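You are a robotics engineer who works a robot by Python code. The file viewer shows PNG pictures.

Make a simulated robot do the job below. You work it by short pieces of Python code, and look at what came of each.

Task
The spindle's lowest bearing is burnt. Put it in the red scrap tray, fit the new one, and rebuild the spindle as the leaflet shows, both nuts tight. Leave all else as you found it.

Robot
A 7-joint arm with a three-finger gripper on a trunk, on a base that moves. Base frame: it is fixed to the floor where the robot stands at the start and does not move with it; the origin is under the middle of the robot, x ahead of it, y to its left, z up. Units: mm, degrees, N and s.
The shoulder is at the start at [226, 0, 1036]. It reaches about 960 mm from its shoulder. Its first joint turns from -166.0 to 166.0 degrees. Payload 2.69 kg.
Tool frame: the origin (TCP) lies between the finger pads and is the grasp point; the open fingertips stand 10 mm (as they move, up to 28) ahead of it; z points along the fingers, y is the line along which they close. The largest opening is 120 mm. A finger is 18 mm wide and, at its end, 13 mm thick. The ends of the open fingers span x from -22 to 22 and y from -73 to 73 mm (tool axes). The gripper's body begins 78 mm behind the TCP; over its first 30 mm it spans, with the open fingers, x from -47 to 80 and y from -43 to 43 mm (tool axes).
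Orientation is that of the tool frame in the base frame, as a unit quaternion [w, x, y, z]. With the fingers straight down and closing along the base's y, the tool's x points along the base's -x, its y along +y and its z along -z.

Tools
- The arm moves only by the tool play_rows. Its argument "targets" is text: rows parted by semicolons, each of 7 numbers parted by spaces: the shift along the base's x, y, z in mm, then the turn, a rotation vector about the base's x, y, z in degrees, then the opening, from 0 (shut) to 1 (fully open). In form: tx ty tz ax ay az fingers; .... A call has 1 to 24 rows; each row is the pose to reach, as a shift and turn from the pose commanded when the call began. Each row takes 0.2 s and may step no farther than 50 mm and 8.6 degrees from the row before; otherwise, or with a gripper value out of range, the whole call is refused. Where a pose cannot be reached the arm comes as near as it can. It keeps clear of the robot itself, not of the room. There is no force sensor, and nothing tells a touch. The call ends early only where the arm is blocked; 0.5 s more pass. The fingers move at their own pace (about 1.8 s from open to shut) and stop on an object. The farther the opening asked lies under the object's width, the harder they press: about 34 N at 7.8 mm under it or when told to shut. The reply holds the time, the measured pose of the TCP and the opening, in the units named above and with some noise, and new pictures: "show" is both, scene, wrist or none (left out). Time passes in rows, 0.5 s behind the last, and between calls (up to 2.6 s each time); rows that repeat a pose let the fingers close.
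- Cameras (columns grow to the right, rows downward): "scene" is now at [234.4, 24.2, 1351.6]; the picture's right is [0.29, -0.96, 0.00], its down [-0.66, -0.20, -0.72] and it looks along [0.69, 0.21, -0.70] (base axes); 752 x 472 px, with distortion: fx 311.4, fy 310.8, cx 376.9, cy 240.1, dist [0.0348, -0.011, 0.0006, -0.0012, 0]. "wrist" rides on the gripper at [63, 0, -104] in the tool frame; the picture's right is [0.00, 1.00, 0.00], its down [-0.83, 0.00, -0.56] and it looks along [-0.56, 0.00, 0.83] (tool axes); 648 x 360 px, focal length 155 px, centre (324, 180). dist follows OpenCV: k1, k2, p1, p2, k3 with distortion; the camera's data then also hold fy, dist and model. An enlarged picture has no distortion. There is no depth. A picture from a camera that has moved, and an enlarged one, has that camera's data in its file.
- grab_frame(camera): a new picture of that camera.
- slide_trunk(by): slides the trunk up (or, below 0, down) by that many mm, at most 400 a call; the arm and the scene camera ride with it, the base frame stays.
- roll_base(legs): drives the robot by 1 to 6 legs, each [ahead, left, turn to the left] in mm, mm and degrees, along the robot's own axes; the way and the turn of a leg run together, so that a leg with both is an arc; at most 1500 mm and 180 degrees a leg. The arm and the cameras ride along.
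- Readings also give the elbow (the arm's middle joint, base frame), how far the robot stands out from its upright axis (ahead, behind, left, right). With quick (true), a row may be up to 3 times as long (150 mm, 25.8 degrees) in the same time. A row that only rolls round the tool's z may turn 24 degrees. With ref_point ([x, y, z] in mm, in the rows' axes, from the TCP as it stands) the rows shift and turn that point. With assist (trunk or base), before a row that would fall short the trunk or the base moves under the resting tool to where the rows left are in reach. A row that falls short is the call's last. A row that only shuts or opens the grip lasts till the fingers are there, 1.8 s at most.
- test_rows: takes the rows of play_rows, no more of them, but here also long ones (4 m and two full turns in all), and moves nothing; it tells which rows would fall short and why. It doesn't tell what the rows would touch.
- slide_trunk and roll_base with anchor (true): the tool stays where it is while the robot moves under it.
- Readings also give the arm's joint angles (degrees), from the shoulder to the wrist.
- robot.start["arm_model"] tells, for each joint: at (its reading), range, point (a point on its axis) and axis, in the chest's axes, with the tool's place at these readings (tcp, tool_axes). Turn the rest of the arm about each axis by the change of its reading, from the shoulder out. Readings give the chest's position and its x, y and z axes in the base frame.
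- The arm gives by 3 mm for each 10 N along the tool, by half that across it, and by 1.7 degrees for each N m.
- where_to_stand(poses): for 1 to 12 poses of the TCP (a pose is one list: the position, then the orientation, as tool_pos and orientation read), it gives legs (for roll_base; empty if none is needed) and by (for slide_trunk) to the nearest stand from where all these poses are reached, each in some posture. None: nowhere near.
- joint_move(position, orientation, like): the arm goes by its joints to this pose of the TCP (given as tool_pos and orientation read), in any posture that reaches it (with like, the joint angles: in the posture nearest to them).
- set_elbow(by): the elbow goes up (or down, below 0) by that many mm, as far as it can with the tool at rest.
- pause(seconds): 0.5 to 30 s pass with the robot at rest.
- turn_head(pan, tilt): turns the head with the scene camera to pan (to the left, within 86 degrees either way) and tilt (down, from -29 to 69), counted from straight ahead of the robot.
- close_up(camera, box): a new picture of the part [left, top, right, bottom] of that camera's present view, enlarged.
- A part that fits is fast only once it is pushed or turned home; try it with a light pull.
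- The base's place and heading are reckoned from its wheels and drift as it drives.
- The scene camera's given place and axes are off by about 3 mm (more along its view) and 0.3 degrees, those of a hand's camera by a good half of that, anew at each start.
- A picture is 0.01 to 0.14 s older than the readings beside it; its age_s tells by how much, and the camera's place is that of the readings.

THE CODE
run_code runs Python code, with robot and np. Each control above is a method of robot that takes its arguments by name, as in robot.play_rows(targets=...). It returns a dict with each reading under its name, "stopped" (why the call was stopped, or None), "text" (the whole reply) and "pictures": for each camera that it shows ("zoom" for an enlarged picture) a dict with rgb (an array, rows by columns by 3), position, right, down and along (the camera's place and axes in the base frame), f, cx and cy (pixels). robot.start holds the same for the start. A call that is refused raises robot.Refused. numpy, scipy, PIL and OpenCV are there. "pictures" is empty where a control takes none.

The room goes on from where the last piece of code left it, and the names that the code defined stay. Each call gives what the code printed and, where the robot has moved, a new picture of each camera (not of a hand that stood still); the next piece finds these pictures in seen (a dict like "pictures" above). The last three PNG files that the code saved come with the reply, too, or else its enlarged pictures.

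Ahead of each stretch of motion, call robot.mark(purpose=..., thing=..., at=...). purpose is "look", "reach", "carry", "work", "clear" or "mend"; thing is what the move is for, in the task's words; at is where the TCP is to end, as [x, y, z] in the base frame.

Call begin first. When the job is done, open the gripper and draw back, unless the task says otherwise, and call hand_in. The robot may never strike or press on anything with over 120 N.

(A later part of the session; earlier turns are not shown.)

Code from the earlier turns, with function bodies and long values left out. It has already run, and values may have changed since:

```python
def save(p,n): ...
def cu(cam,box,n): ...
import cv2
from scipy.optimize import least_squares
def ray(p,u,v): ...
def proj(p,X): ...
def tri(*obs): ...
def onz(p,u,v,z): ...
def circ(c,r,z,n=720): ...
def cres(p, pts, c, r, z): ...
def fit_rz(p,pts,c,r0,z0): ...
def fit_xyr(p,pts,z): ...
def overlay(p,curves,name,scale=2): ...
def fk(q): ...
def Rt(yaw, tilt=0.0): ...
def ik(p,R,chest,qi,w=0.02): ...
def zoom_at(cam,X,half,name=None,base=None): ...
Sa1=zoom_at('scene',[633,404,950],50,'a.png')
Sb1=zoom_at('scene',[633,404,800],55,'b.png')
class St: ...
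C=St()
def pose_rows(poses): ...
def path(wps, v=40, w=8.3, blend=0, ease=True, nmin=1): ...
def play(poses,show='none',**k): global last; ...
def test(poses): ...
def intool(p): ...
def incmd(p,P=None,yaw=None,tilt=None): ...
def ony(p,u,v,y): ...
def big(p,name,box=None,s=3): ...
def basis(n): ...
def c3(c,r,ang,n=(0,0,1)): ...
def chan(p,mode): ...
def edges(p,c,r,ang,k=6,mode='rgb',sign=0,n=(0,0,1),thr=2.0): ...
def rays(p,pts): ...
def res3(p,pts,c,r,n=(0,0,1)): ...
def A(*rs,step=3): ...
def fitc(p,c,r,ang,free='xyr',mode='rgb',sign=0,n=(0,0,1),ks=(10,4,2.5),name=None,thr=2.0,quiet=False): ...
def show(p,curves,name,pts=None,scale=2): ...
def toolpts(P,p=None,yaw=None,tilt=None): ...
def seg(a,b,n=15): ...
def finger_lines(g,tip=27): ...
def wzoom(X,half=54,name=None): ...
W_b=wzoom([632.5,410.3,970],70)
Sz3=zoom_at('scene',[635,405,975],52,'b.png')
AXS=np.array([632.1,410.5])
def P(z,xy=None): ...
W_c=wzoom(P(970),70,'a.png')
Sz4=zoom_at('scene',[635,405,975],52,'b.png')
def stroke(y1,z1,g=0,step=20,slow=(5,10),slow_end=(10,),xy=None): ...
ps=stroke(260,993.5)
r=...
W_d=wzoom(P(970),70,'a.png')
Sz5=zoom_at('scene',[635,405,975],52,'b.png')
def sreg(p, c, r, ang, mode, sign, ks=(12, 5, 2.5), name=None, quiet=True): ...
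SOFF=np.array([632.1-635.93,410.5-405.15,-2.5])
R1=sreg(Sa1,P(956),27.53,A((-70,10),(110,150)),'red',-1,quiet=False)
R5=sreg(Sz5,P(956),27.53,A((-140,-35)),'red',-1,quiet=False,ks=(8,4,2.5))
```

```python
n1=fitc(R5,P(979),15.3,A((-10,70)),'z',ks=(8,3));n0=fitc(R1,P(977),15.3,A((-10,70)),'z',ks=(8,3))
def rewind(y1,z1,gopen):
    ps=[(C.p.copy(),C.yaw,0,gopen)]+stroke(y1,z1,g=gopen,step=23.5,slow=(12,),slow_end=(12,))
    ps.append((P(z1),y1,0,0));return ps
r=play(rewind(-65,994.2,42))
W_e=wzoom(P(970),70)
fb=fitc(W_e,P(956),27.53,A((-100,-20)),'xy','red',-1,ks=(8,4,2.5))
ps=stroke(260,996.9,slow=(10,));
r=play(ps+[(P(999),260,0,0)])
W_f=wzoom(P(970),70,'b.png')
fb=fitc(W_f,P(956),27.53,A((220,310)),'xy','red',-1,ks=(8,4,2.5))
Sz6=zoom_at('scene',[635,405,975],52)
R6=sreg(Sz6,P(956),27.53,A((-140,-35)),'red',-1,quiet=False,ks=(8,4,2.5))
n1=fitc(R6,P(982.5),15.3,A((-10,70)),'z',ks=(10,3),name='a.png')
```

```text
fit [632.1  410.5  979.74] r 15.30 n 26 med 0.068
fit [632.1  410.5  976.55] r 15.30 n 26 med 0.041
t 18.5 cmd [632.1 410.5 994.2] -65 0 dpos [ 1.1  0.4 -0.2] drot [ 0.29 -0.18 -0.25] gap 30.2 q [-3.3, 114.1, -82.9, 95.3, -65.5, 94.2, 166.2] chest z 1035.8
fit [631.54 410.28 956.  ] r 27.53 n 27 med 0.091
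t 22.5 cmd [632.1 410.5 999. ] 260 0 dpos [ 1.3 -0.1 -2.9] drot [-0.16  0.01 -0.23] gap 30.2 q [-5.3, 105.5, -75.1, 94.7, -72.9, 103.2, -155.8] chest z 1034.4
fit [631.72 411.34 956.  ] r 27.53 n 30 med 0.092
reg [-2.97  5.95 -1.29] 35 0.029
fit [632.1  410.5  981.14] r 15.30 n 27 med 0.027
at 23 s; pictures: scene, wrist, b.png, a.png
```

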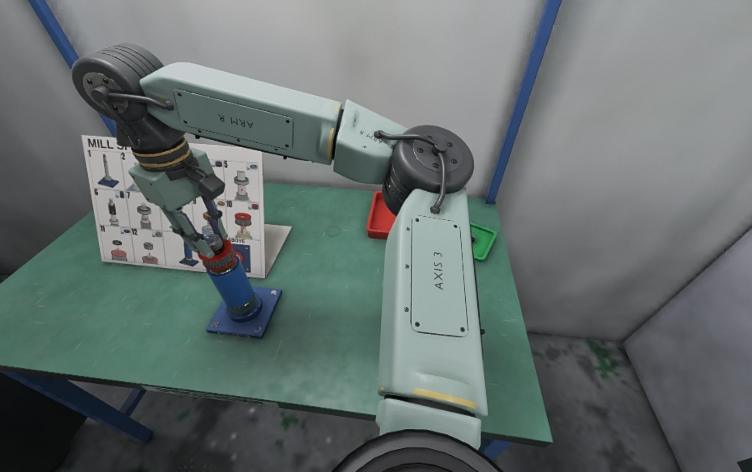

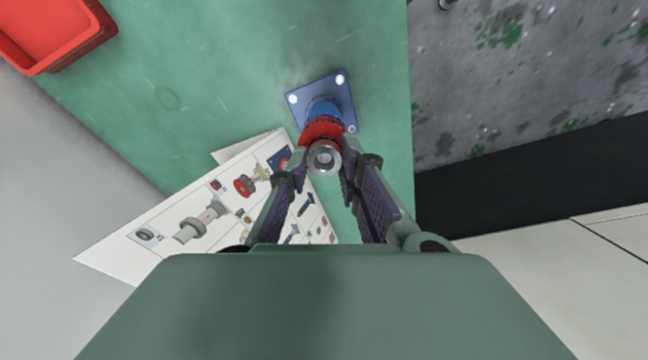

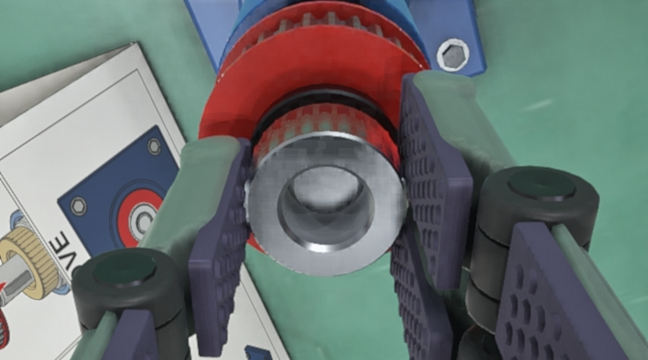

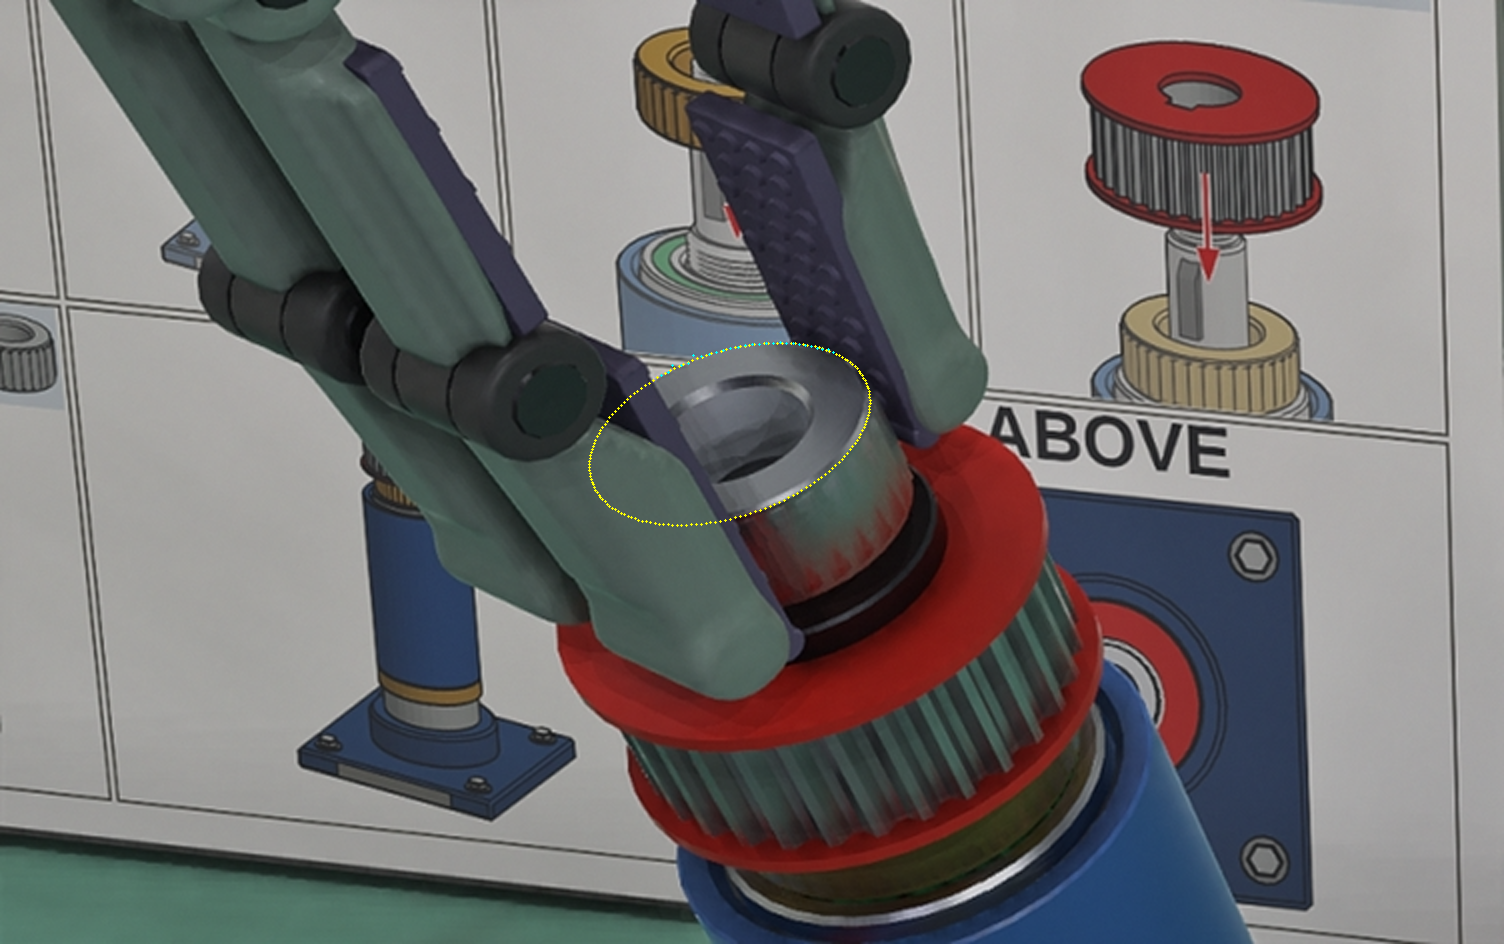

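```python
def warp_to(p,ref):
    s=ref['f']/p['f'];M=np.array([[s,0,ref['cx']-s*p['cx']],[0,s,ref['cy']-s*p['cy']]])
    return cv2.warpAffine(np.ascontiguousarray(p['rgb']).astype(np.uint8),M,ref['rgb'].shape[1::-1],flags=cv2.INTER_CUBIC)
def shift(p,ref,box,m=25):
    a=cv2.cvtColor(warp_to(p,ref),cv2.COLOR_RGB2GRAY);b=cv2.cvtColor(np.ascontiguousarray(ref['rgb']).astype(np.uint8),cv2.COLOR_RGB2GRAY)
    t=b[box[1]:box[3],box[0]:box[2]];x0=max(0,box[0]-m);y0=max(0,box[1]-m)
    r=cv2.matchTemplate(a[y0:box[3]+m,x0:box[2]+m],t,cv2.TM_CCOEFF_NORMED);_,v,_,(x,y)=cv2.minMaxLoc(r)
    def sp(a,b,c): return 0.5*(a-c)/(a-2*b+c)
    dx=sp(*r[y,x-1:x+2]) if 0<x<r.shape[1]-1 else 0;dy=sp(*r[y-1:y+2,x]) if 0<y<r.shape[0]-1 else 0
    return np.array([x+dx+x0-box[0],y+dy+y0-box[1]]),round(v,2)
for nm,p in[('Sa1',Sa1),('Sz3',Sz3),('Sz4',Sz4),('Sz6',Sz6)]:
    print(nm,shift(p,Sz5,[570,240,660,350]),shift(p,Sz5,[340,400,560,465]),p['position'],np.array(p['along']).round(4).tolist())
```

```text
Sa1 (array([ 0.6 , -3.87], dtype=float32), 0.99) (array([ 0.36, -4.89], dtype=float32), 0.98) [ 353.1   23.7 1351.6] [0.6868, 0.2116, -0.6954]
Sz3 (array([-0.57, -3.05], dtype=float32), 0.99) (array([-1.79, -3.24], dtype=float32), 0.97) [ 353.7   23.7 1351.7] [0.6865, 0.2116, -0.6956]
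Sz4 (array([-0.57, -3.03], dtype=float32), 0.99) (array([-1.78, -3.24], dtype=float32), 0.97) [ 353.8   23.7 1351.7] [0.6865, 0.2116, -0.6956]
Sz6 (array([-1.8, -5.5], dtype=float32), 0.99) (array([-2.97, -6.1 ], dtype=float32), 0.95) [ 354.    24.  1350.4] [0.6864, 0.2114, -0.6959]
at 23 s; pictures: none, as the robot has not moved
```

```python
def sreg2(p,ref,box):
    s,v=shift(p,ref,box,30);d=dict(p)
    for k in('position','right','down','along'): d[k]=ref[k]
    d['cx']=p['cx']+s[0]*p['f']/ref['f'];d['cy']=p['cy']+s[1]*p['f']/ref['f']
    if v<0.85: print('weak match',v,s)
    return d
HB=[300,330,600,420]
for p in(Sz5,Sz6): fitc(sreg2(p,R1,HB),P(980),15.3,A((-10,70)),'z',ks=(10,3))
r=play(rewind(-65,996.0,42))
ps=stroke(260,998.3,slow=(10,));
r=play(ps+[(P(1001),260,0,0)])
Sz7=zoom_at('scene',[635,405,975],52)
n1=fitc(sreg2(Sz7,R1,HB),P(984),15.3,A((-10,70)),'z',ks=(12,3),name='a.png')
```

```text
weak match 0.59 [-0.11  4.87]
fit [632.1 410.5 977.5] r 15.30 n 27 med 0.062
weak match 0.49 [-3.28 -1.24]
fit [632.1  410.5  979.43] r 15.30 n 25 med 0.068
t 27.5 cmd [632.1 410.5 996. ] -65 0 dpos [2.8 0.4 0.5] drot [ 0.19 -0.12 -0.09] gap 30.2 q [-3.3, 113.8, -82.3, 95.0, -65.7, 94.9, 166.1] chest z 1036.7
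t 31.5 cmd [ 632.1  410.5 1001. ] 260 0 dpos [ 0.8 -0.4 -2.7] drot [-0.16  0.01 -0.14] gap 30.2 q [-5.5, 104.6, -74.2, 94.8, -73.6, 104.1, -155.7] chest z 1036.8
weak match 0.51 [-0.68  3.25]
fit [632.1  410.5  984.05] r 15.30 n 18 med 0.179
at 32 s; pictures: scene, wrist, a.png
```

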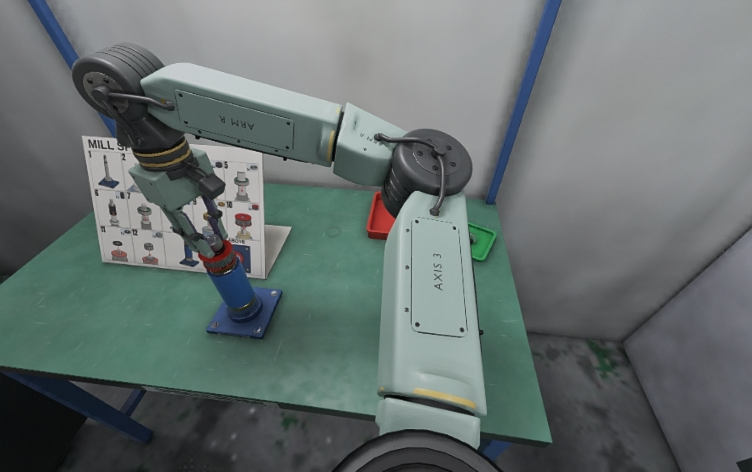

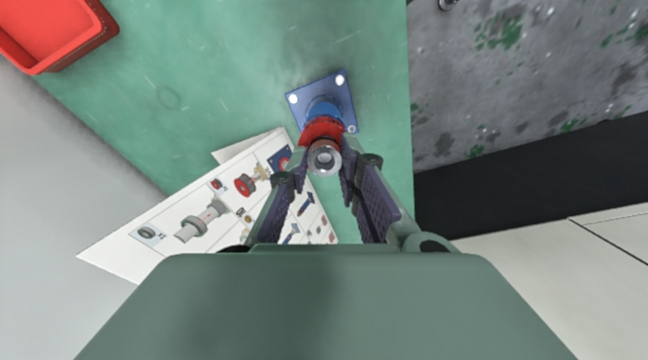

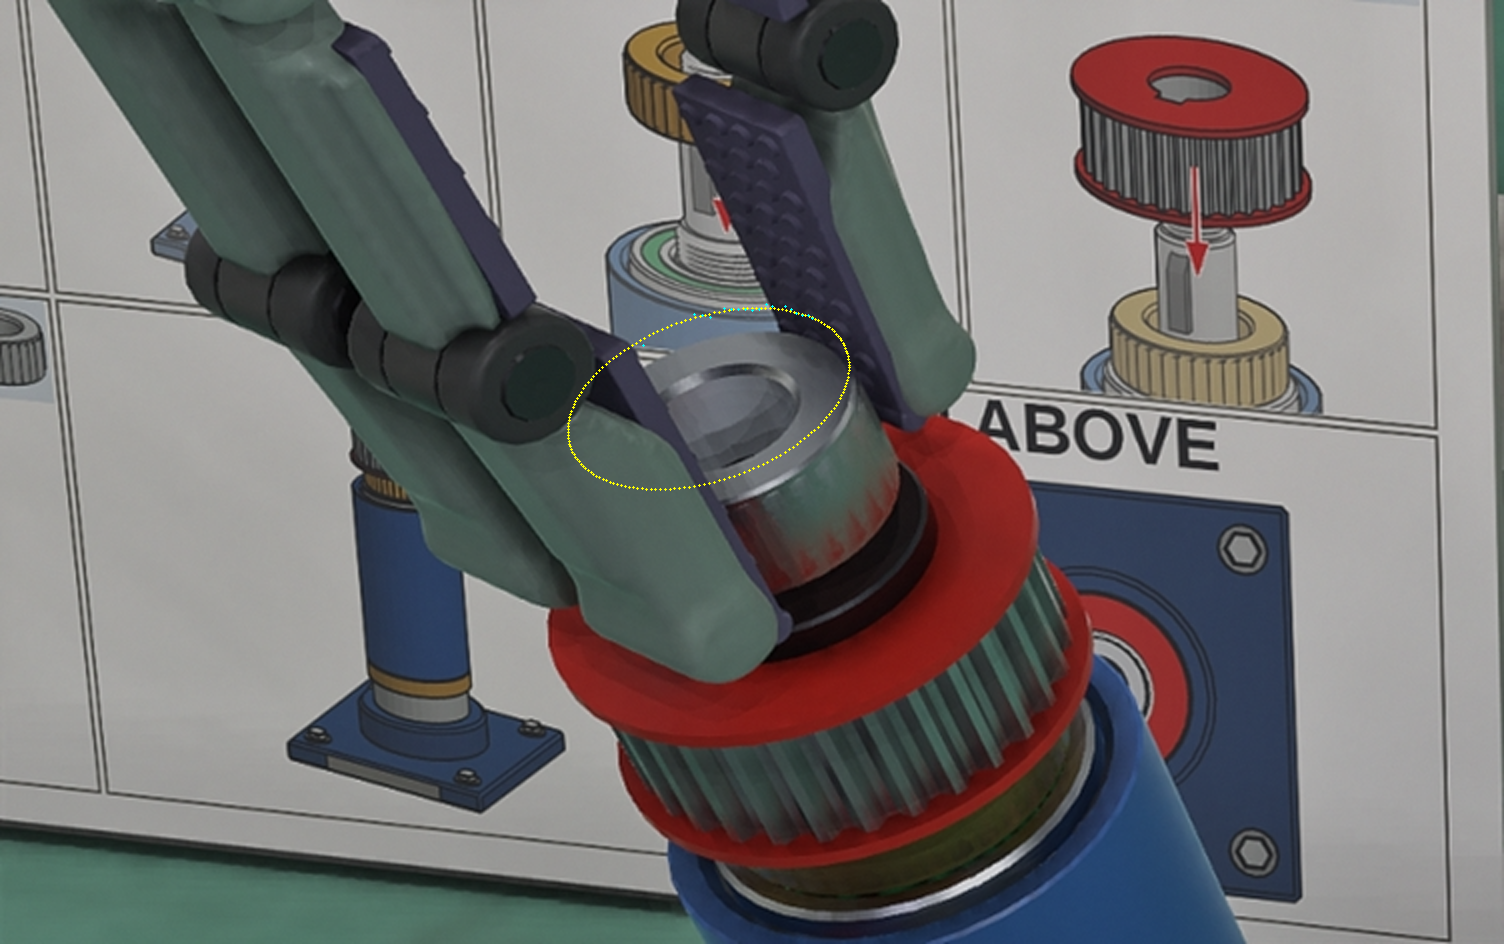

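```python
HB=[300,270,540,355]
for p,z in((Sz5,978.4),(Sz6,980.2),(Sz7,982)): fitc(sreg2(p,R1,HB),P(z),15.3,A((-10,70)),'z',ks=(6,3))
print(onz(W_b,326,177,969),onz(W_b,326,177,971))
fitc(W_b,P(969.5),6.3,A((-180,180)),'zr',ks=(8,3),name='a.png')
W_g=wzoom(P(970),54,'b.png')
```

```text
weak match 0.8 [-0.42  5.15]
fit [632.1  410.5  977.55] r 15.30 n 26 med 0.067
weak match 0.84 [-3.37 -1.11]
fit [632.1  410.5  979.48] r 15.30 n 25 med 0.063
weak match 0.84 [-1.42  3.58]
fit [632.1  410.5  980.43] r 15.30 n 27 med 0.062
[631.91 410.13 969.  ] [632.35 409.31 971.  ]
fit [632.1 410.5 969.5] r 6.26 n 99 med 0.118
at 32 s; pictures: a.png, b.png
```

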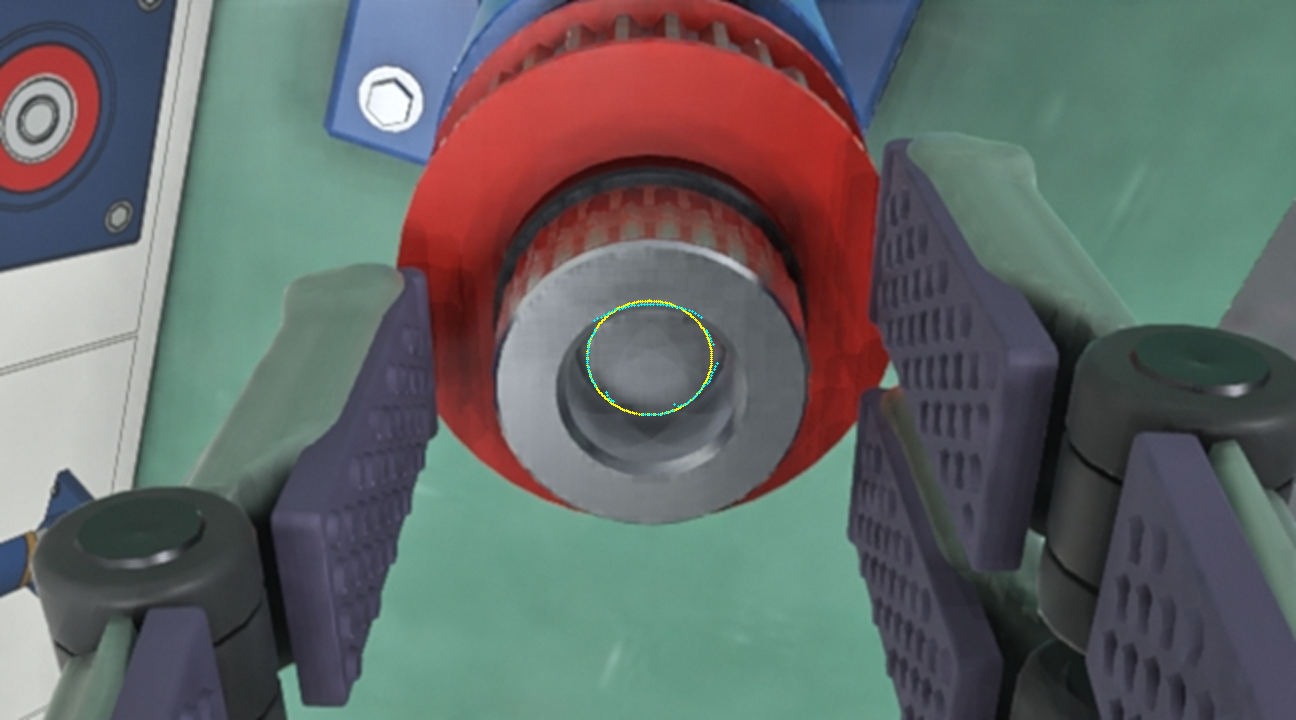

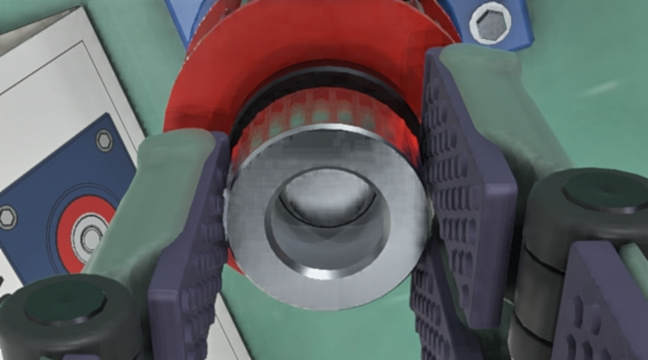

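```python
r=play(rewind(-65,995.6,40))
ps=stroke(260,997.3,slow=(10,));
r=play(ps+[(P(1000),260,0,0)])
Sz8=zoom_at('scene',[635,405,975],52)
n1=fitc(sreg2(Sz8,R1,HB),P(983),15.3,A((-10,70)),'z',ks=(12,3),name='a.png')
```

```text
t 36.5 cmd [632.1 410.5 995.6] -65 0 dpos [ 2.6  0.7 -0.3] drot [ 0.29 -0.18 -0.09] gap 30.2 q [-2.9, 116.7, -84.7, 95.1, -63.2, 92.3, 165.0] chest z 1035.3
t 40.6 cmd [ 632.1  410.5 1000. ] 260 0 dpos [ 2.1 -0.3 -2.1] drot [-0.16  0.01  0.18] gap 30.2 q [-5.9, 103.2, -73.1, 94.8, -74.8, 105.5, -155.4] chest z 1036.9
weak match 0.83 [-1.45  3.09]
fit [632.1  410.5  981.89] r 15.30 n 26 med 0.147
at 41 s; pictures: scene, wrist, a.png
```

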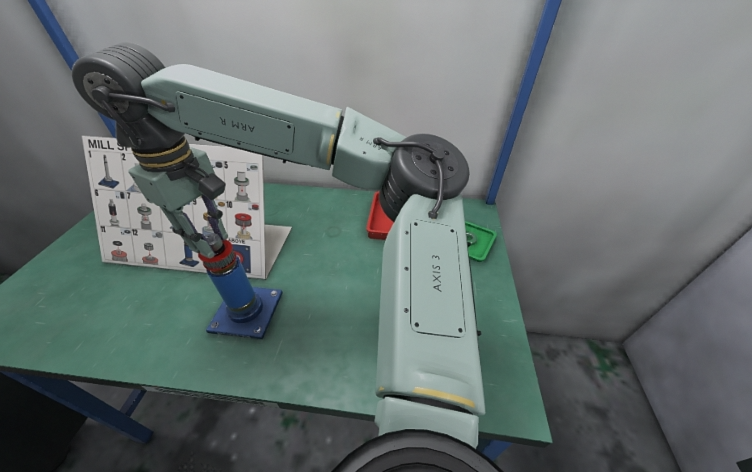

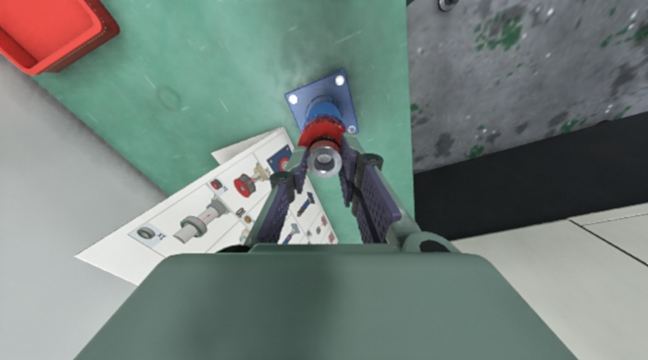

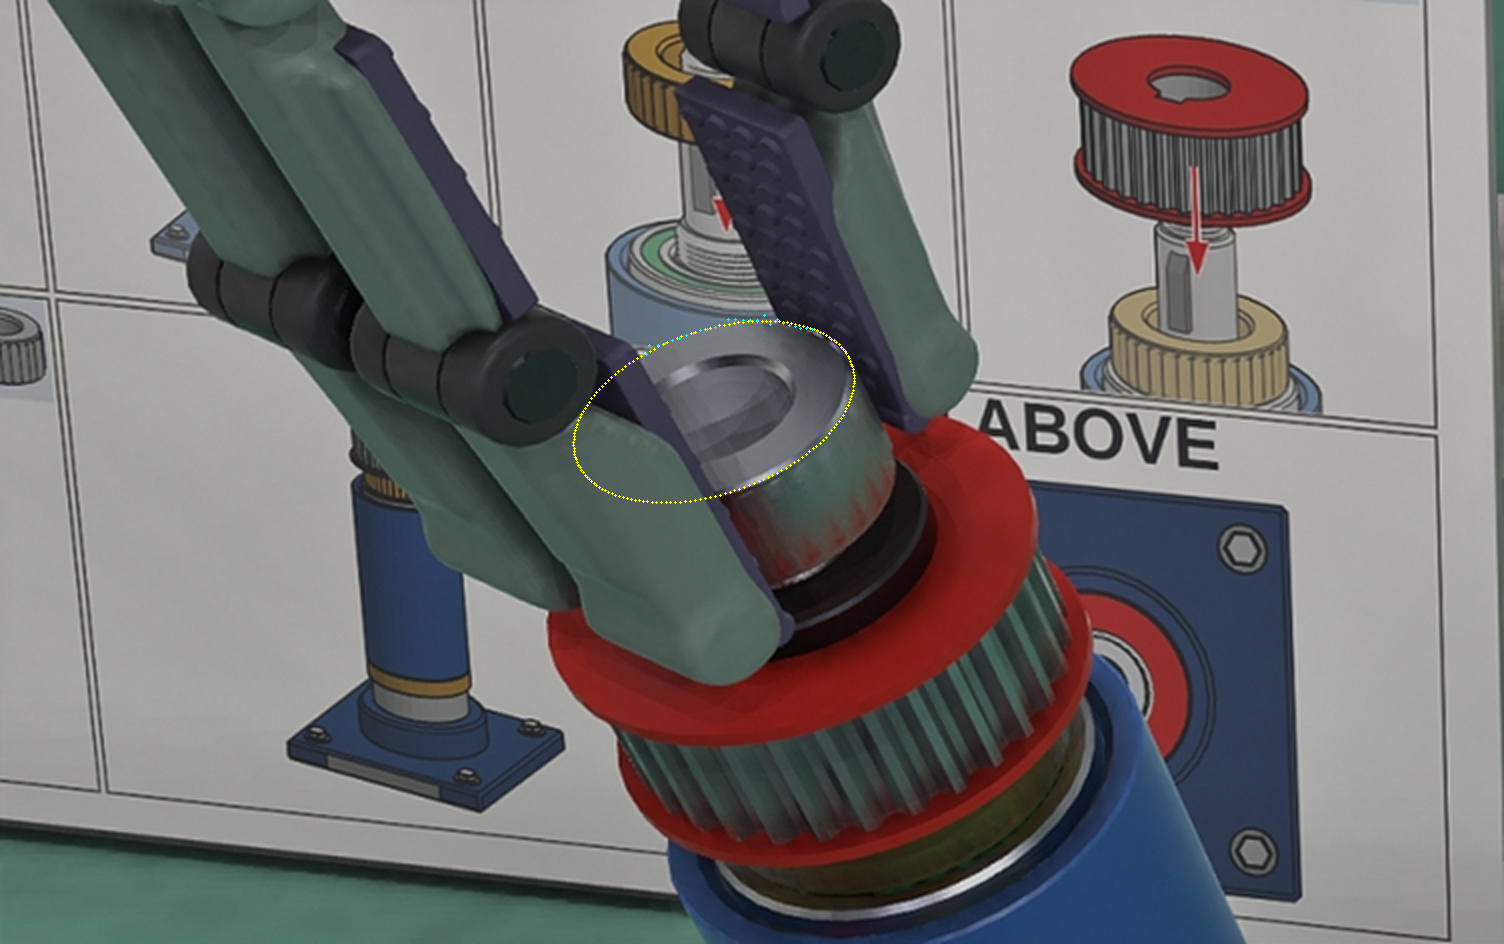

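```python
r=play(rewind(-65,996.9,40))
ps=stroke(110,1000.3,slow=(10,));
r=play(ps)
Sz9=zoom_at('scene',[635,405,975],52)
n1=fitc(sreg2(Sz9,R1,HB),P(984),15.3,A((-40,20),(90,150)),'z',ks=(12,3),name='a.png')
W_h=wzoom(P(970),70,'b.png')
fb=fitc(W_h,P(956),27.53,A((70,150)),'xy','red',-1,ks=(12,4,2.5))
```

```text
t 45.4 cmd [632.1 410.5 996.9] -65 0 dpos [2.3 0.2 0.6] drot [ 0.07 -0.32 -0.09] gap 30.2 q [-3.3, 114.3, -82.7, 95.0, -65.3, 94.5, 165.9] chest z 1037.0
t 48.0 cmd [ 632.1  410.5 1000.3] 110.0 0 dpos [ 2.2  0.1 -1.2] drot [-0.    0.    0.04] gap 30.2 q [-5.1, 106.2, -75.6, 94.6, -72.1, 102.6, -6.3] chest z 1038.0
fit [632.1  410.5  985.87] r 15.30 n 23 med 0.321
fit [631.85 411.47 956.  ] r 27.53 n 27 med 0.096
at 48 s; pictures: scene, wrist, a.png, b.png
```

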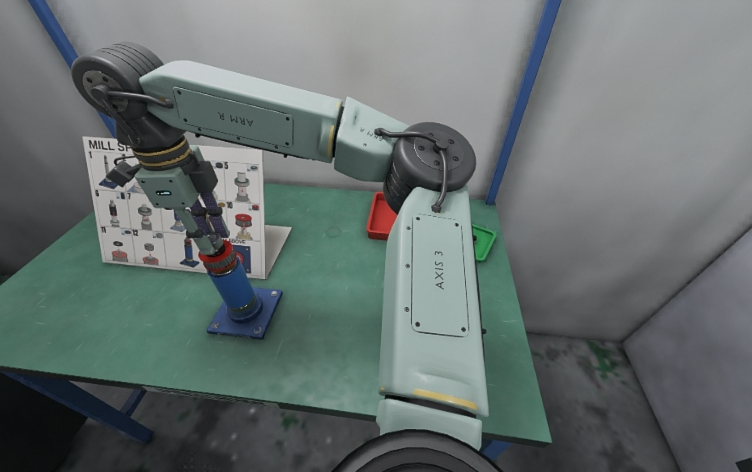

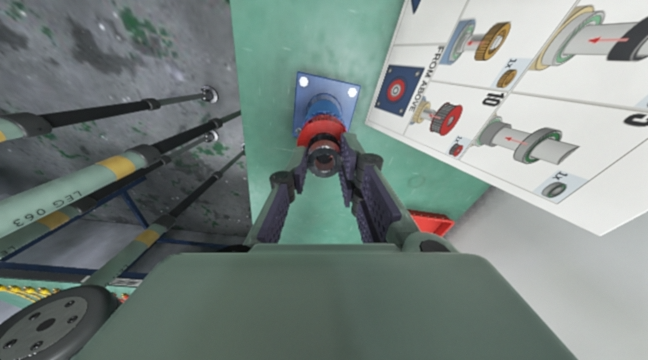

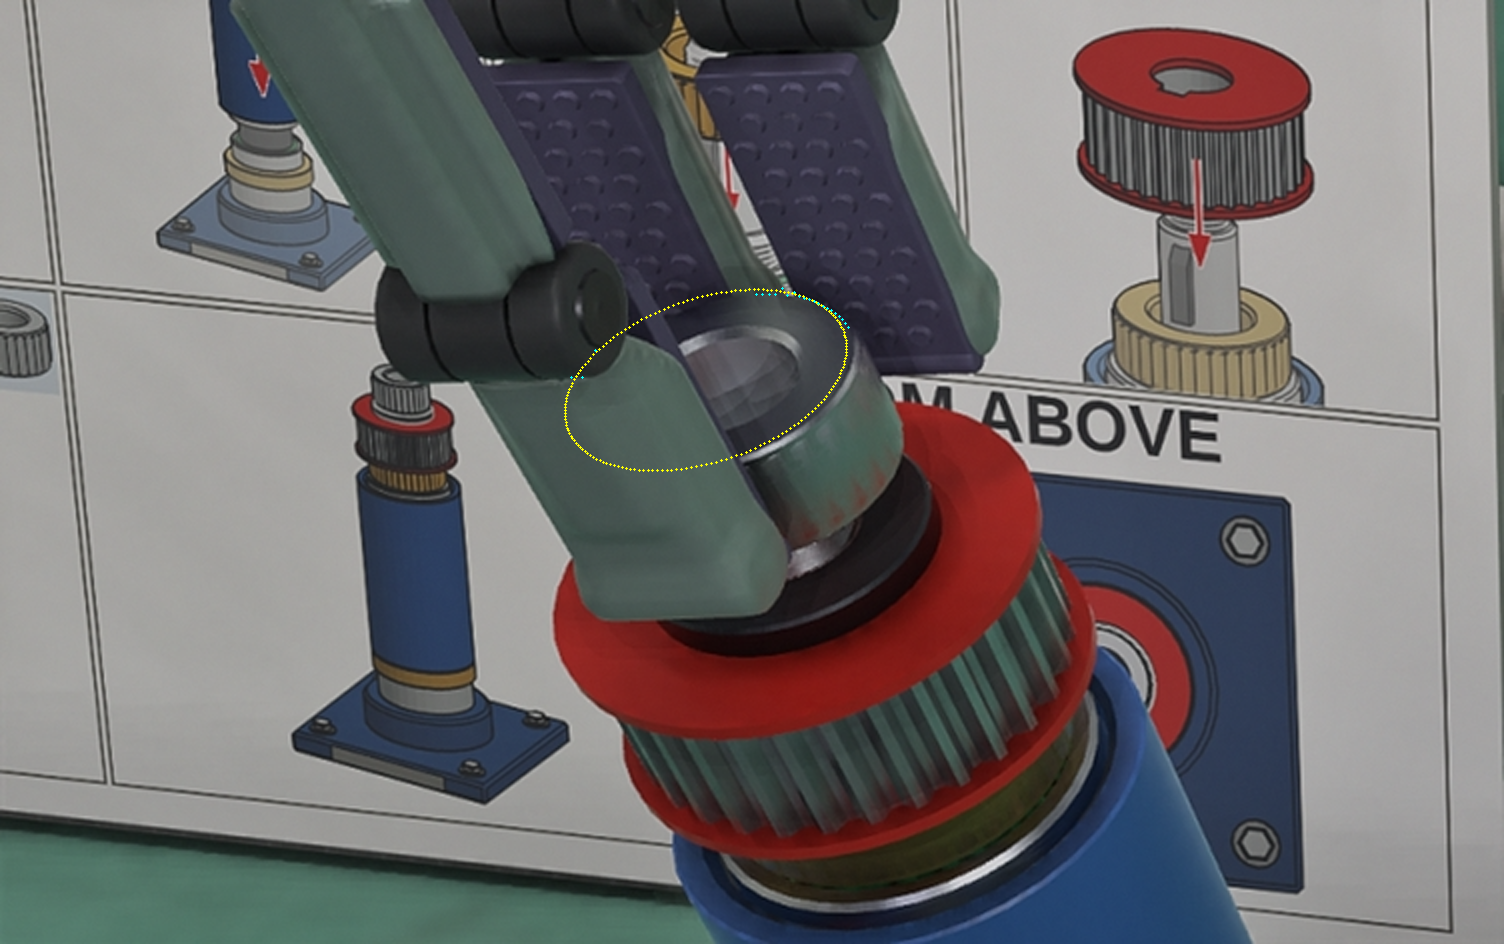

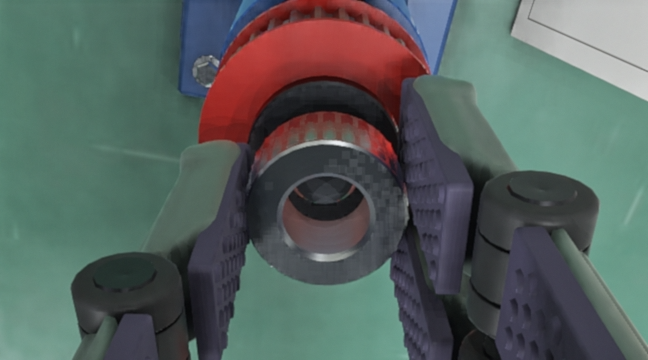

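```python
def scorr(p):
    d=dict(p);d['position']=np.array(p['position'],float)+SOFF;return d
Rb=scorr(Sb1)
big(Sb1,'a.png',box=[100,230,680,472],s=2.5)
print(fitc(Rb,P(790.5),35.3,A((130,330)),'xyr',ks=(8,3))[:2])
Wp=wzoom([632,410,775],60,'b.png');big(Wp,'b.png',s=2)
```

```text
fit [632.13 410.3  790.5 ] r 35.27 n 63 med 0.037
(array([632.13, 410.3 , 790.5 ]), np.float64(35.273348966098176))
at 48 s; pictures: a.png, b.png
```

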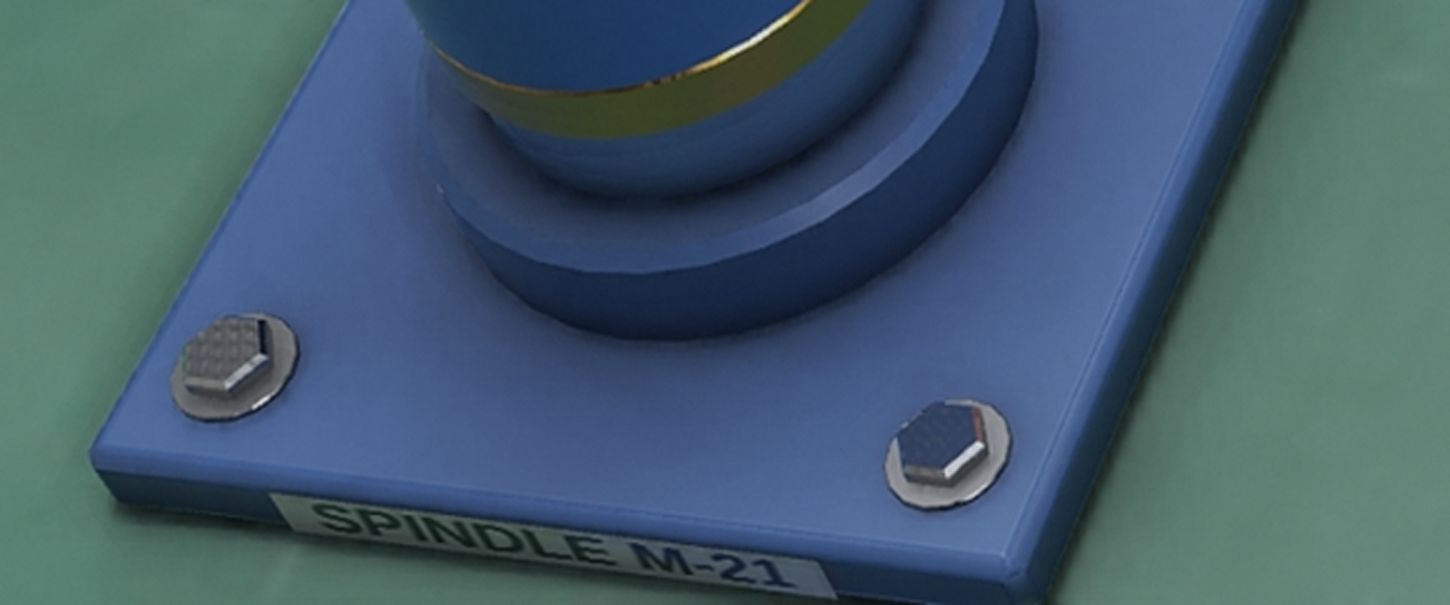

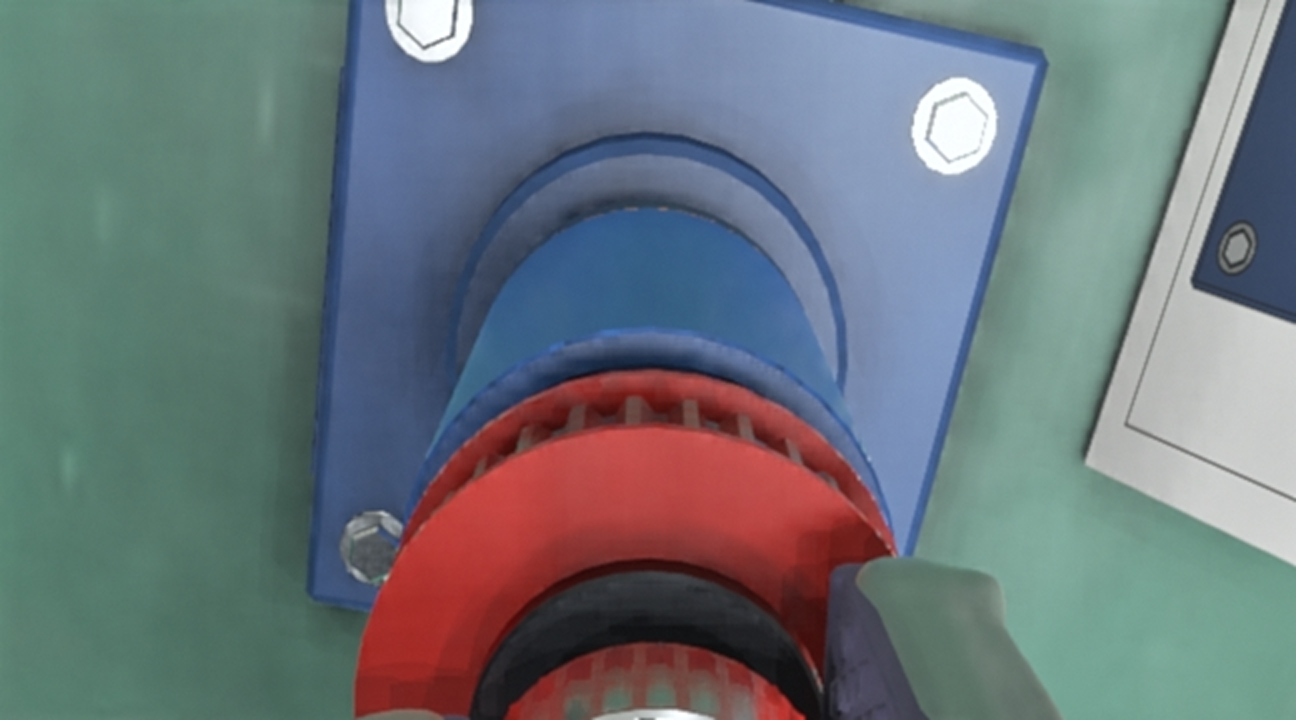

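```python
def zon(p,u,v,xy):
    o,d=ray(p,u,v);t=((np.array(xy)-o[:2])@d[:2])/(d[:2]@d[:2]);return o+t*d
print(fitc(Rb,P(775.5),35.3,A((160,300)),'z',ks=(8,3))[:2])
zt=fitc(Rb,P(775.5),35.3,A((160,300)),'z',ks=(8,3),quiet=True)[0][2]
a=onz(Rb,100+92/2.5,230+458/2.5,zt-1.5);print(a,zon(Rb,100+120/2.5,230+503/2.5,a[:2]))
for nm,pt in[('ring top',(590,92)),('ring bot',(600,139)),('collar bot',(640,197))]:
    u,v=100+pt[0]/2.5,230+pt[1]/2.5
    for rr in ((28.5,29) if 'ring' in nm else (26,26.5)):
        s=least_squares(lambda z:res3(Rb,[[u,v]],P(z[0]),rr),[810]);print(nm,rr,s.x)
print('bolt FR',tri((Rb,477,406),(Wp,214,6)),'bolt FL',tri((Rb,191,371),(Wp,188,276)))
fitc(R1,P(960.5),16.8,A((150,320)),'zr',ks=(6,3))
fitc(R1,P(916.5),28.3,A((150,330)),'zr',ks=(6,3))
fitc(R1,P(933),27.5,A((160,310)),'z','red',-1,ks=(8,3))
```

```text
fit [632.1  410.5  774.93] r 35.30 n 47 med 0.072
(array([632.1 , 410.5 , 774.93]), 35.3)
[565.26 456.95 773.43] [564.93 457.12 763.41]
ring top 28.5 [818.06]
ring top 29 [818.77]
ring bot 28.5 [808.43]
ring bot 29 [809.17]
collar bot 26 [792.15]
collar bot 26.5 [792.93]
bolt FR (array([599.91, 422.28, 706.6 ]), [34.9, 34.9]) bolt FL (array([576.3 , 391.56, 843.46]), [23.67, 23.67])
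fit [632.1  410.5  960.53] r 16.76 n 52 med 0.070
fit [632.1  410.5  916.68] r 28.73 n 57 med 0.175
fit [632.1  410.5  932.34] r 27.50 n 50 med 0.038
at 48 s; pictures: none, as the robot has not moved
```

```python
AXS=np.array([631.8,410.9]);ZT=763.0
SP=dict(nut=np.array([620.,262]),pulley=np.array([712.,250]),bnut=np.array([662.,172]),housing=np.array([850.,290]),b7=np.array([790.,192]),long=np.array([745.,110]))
robot.mark(purpose='carry',thing='top nut',at=P(794,SP['nut']).tolist())
s=SP['nut']
ps=path([(P(1022),112,0,0),(P(1015,(AXS+s)/2+[0,10]),128,0,0),(P(900,s),144,0,0),(P(815,s),144,0,0),(P(798,s),144,0,0)],v=[14,40,45,40,12],blend=0.8)
print(len(ps));r=play(ps)
Sn=zoom_at('scene',P(775,s)-SOFF,50,'a.png');Wn=wzoom(P(775,s),70,'b.png')
Ss=zoom_at('scene',[635,405,960],45,'c.png')
```

```text
12
t 50.7 cmd [620. 262. 798.] 144.0 0.0 dpos [ 2.9 -0.4  0. ] drot [ 0.29  0.15 -0.11] gap 30.2 q [20.6, 89.7, -90.6, 127.7, -90.6, 89.5, -36.7] chest z 1036.3
at 51 s; pictures: scene, wrist, a.png, b.png, c.png
```

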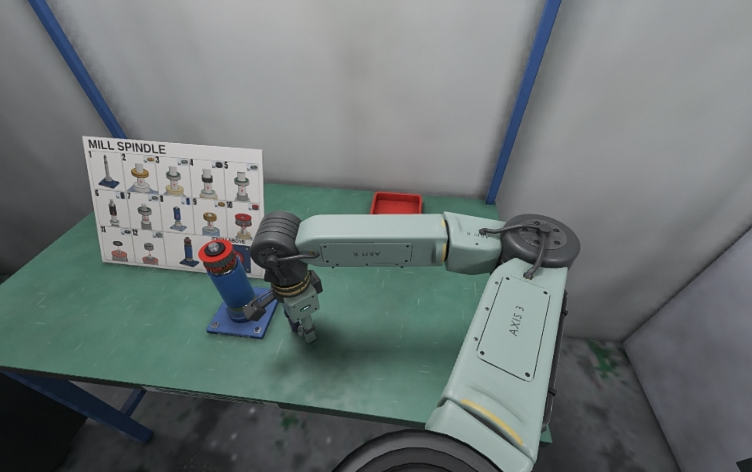

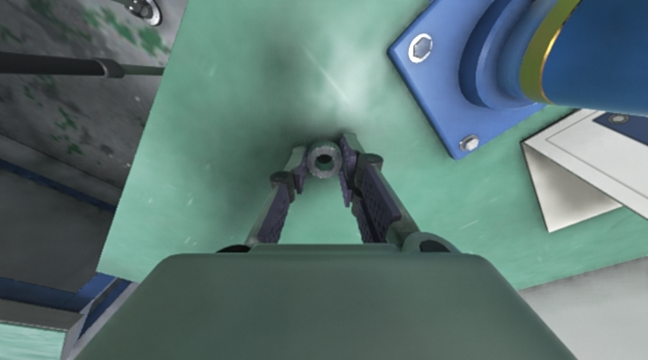

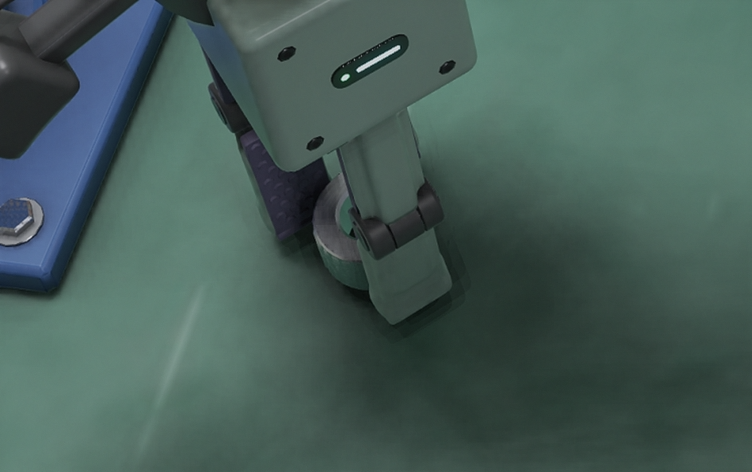

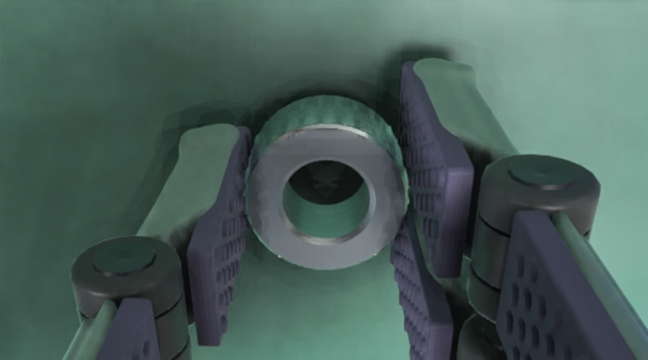

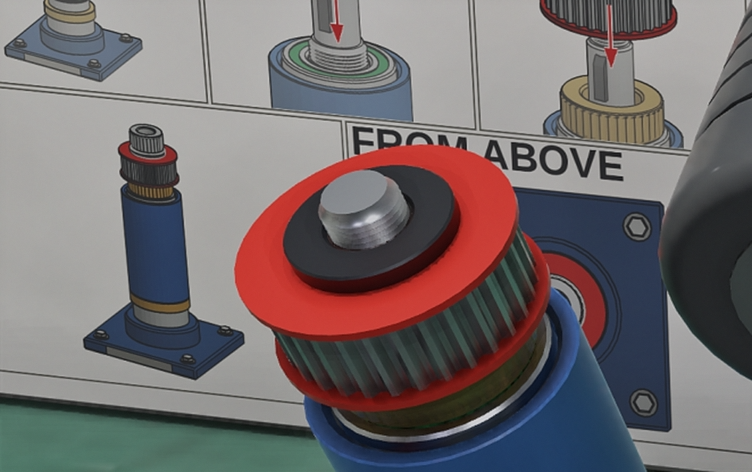

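```python
Wq=incmd(cu('wrist',[375,20,535,170],'a.png'));big(Wq,'a.png',s=2)
for z in(778,780,782): print(z,'FR',onz(Rb,477,406,z),'BR',onz(Rb,587,158,z))
```

```text
778 FR [595.45 358.16 778.  ] BR [685.58 374.09 778.  ]
780 FR [594.59 357.01 780.  ] BR [684.4  372.88 780.  ]
782 FR [593.72 355.86 782.  ] BR [683.23 371.67 782.  ]
at 51 s; pictures: a.png
```

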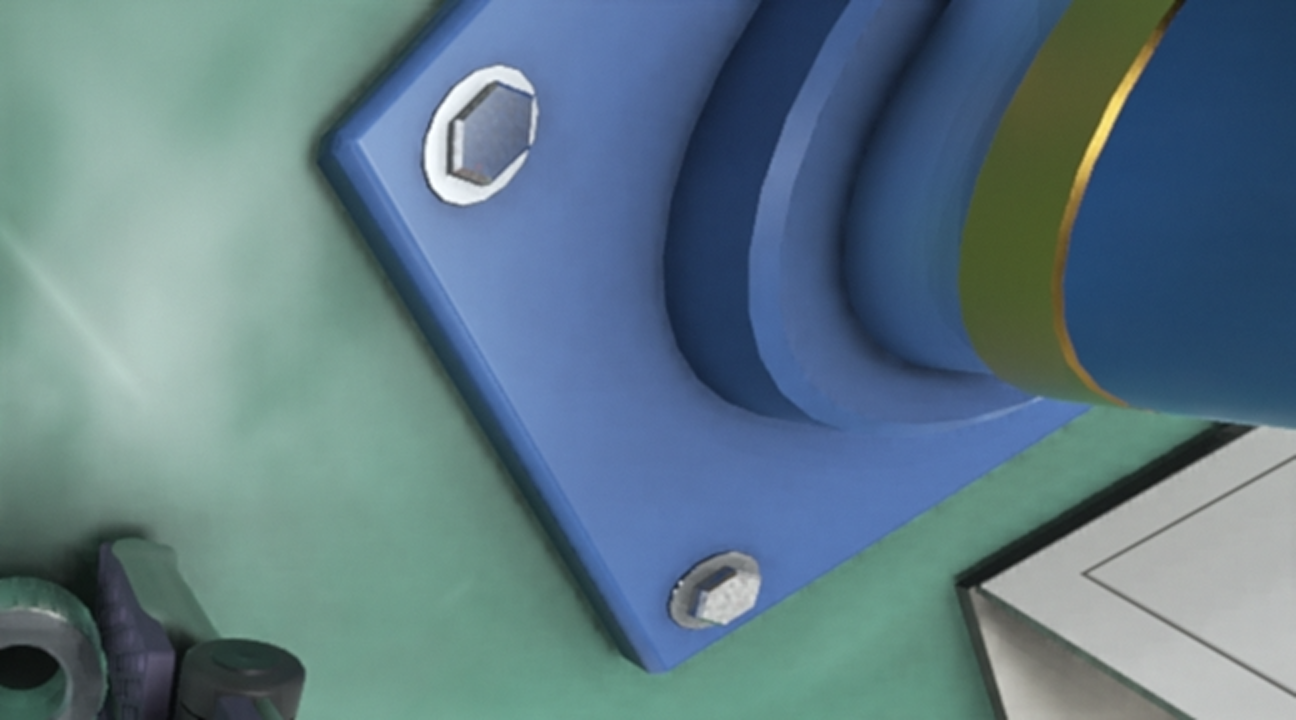

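```python
print('FR',tri((Rb,477,406),(Wq,249,65)),'BR',tri((Rb,587,158),(Wq,365,298)))
print('FR washer',tri((Rb,479,412),(Wq,240,67.5)),'BR washer',tri((Rb,589,165.5),(Wq,357.5,295)))
print('leaflet foot',tri((Rb,533,71),(Wq,478,291)))
print('plate foot BR',tri((Rb,649,163),(Wq,319,333)))
fitc(Wq,P(775),35.3,A((215,310)),'z',ks=(10,3))
fitc(Wq,P(809),28.8,A((200,310)),'z',ks=(10,3))
fitc(Wq,P(819),28.5,A((200,310)),'z','blue',1,ks=(10,3),name='a.png')
```

```text
FR (array([592.6 , 353.78, 784.85]), [0.41, 0.41]) BR (array([691.49, 378.95, 766.98]), [1.54, 1.54])
FR washer (array([592.08, 353.12, 782.66]), [0.67, 0.67]) BR washer (array([689.66, 377.52, 765.7 ]), [1.51, 1.51])
leaflet foot (array([730.55, 427.91, 749.82]), [1.44, 1.44])
plate foot BR (array([696.72, 360.2 , 766.41]), [0.02, 0.02])
fit [631.8 410.9 771. ] r 35.30 n 26 med 0.275
fit [631.8  410.9  803.52] r 28.80 n 28 med 0.147
numpy/_core/fromnumeric.py:3860: RuntimeWarning: Mean of empty slice.
  return _methods._mean(a, axis=axis, dtype=dtype,
numpy/_core/_methods.py:144: RuntimeWarning: invalid value encountered in scalar divide
  ret = ret.dtype.type(ret / rcount)
fit [631.8 410.9 819. ] r 28.50 n 0 med nan
at 51 s; pictures: a.png
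```

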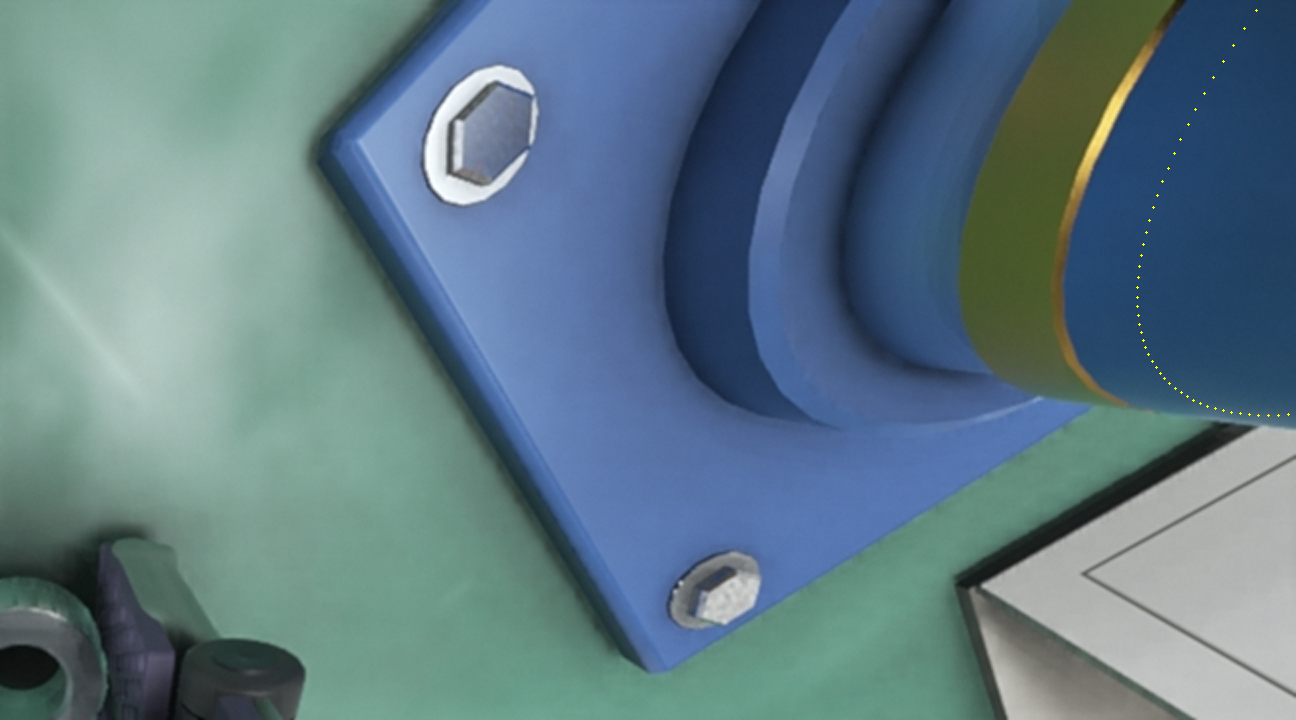

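```python
Wq0=dict(Wq)
for z in(768,772,776,780):
    a=onz(Wq,240,67.5,z);b=onz(Wq,357.5,295,z);a2=onz(Rb,479,412,z);b2=onz(Rb,589,165.5,z);c2=onz(Rb,193.5,376.5,z)
    print(z,a,b,np.linalg.norm(a-b).round(2),'| scene',a2,b2,np.linalg.norm(a2-b2).round(2),np.linalg.norm(a2-c2).round(2))
for z in(768,772,776,780):
    a=onz(Wp,477.5,63,z);b=onz(Wp,214.5,6.5,z);c_=onz(Wp,188,274,z);print(z,a,b,c_,np.linalg.norm(a-b).round(2),np.linalg.norm(b-c_).round(2),(a+c_)/2)
fitc(Wq,P(771),35.3,A((215,320)),'xyz',ks=(6,3))
fitc(Wq,P(803.5),28.8,A((200,320)),'xyz',ks=(6,3))
print(Wq['f'],last['text'])
```

```text
768 [595.03 359.1  768.  ] [686.79 374.49 768.  ] 93.04 | scene [598.17 362.22 768.  ] [688.95 377.89 768.  ] 92.12 91.73
772 [594.29 357.29 772.  ] [683.32 372.22 772.  ] 90.27 | scene [596.45 359.93 772.  ] [686.61 375.49 772.  ] 91.49 91.09
776 [593.55 355.48 776.  ] [679.84 369.95 776.  ] 87.49 | scene [594.74 357.64 776.  ] [684.27 373.09 776.  ] 90.85 90.46
780 [592.82 353.66 780.  ] [676.36 367.67 780.  ] 84.71 | scene [593.03 355.34 780.  ] [681.93 370.69 780.  ] 90.22 89.83
768 [670.36 463.48 768.  ] [579.04 448.07 768.  ] [593.81 357.28 768.  ] 92.61 91.99 [632.09 410.38 768.  ]
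772 [669.65 463.54 772.  ] [579.42 448.31 772.  ] [594.02 358.6  772.  ] 91.51 90.9 [631.84 411.07 772.  ]
776 [668.95 463.6  776.  ] [579.81 448.56 776.  ] [594.23 359.92 776.  ] 90.4 89.8 [631.59 411.76 776.  ]
780 [668.25 463.66 780.  ] [580.19 448.8  780.  ] [594.44 361.24 780.  ] 89.3 88.71 [631.34 412.45 780.  ]
fit [631.54 409.19 771.38] r 35.30 n 35 med 0.028
fit [632.56 411.09 803.18] r 28.80 n 32 med 0.028
371.6 time_s: 50.7
tool_pos: [622.9, 261.6, 798.0]
orientation: [-0.002, 0.31, 0.951, 0.002]
finger_gap: 30.2
joint angles: [20.6, 89.7, -90.6, 127.7, -90.6, 89.5, -36.7]
elbow: [694.2, -93.0, 1035.1]
joints allow a turn about the tool's z of: [210.0, -130.0]
trunk travel left (down, up): [-613.0, 0.0]
robot x, y, heading: [117.3, -1.3, 0.2]
stands out: [635.0, 306.0, 322.0, 306.0]
chest position: [244.5, -1.1, 1036.3]
chest axes: [[1.0, -0.0002, 0.0], [0.0002, 1.0, 0.0], [0.0, 0.0, 1.0]]
head pan, tilt: [17.1, 44.1]
at 51 s; pictures: none, as the robot has not moved
```

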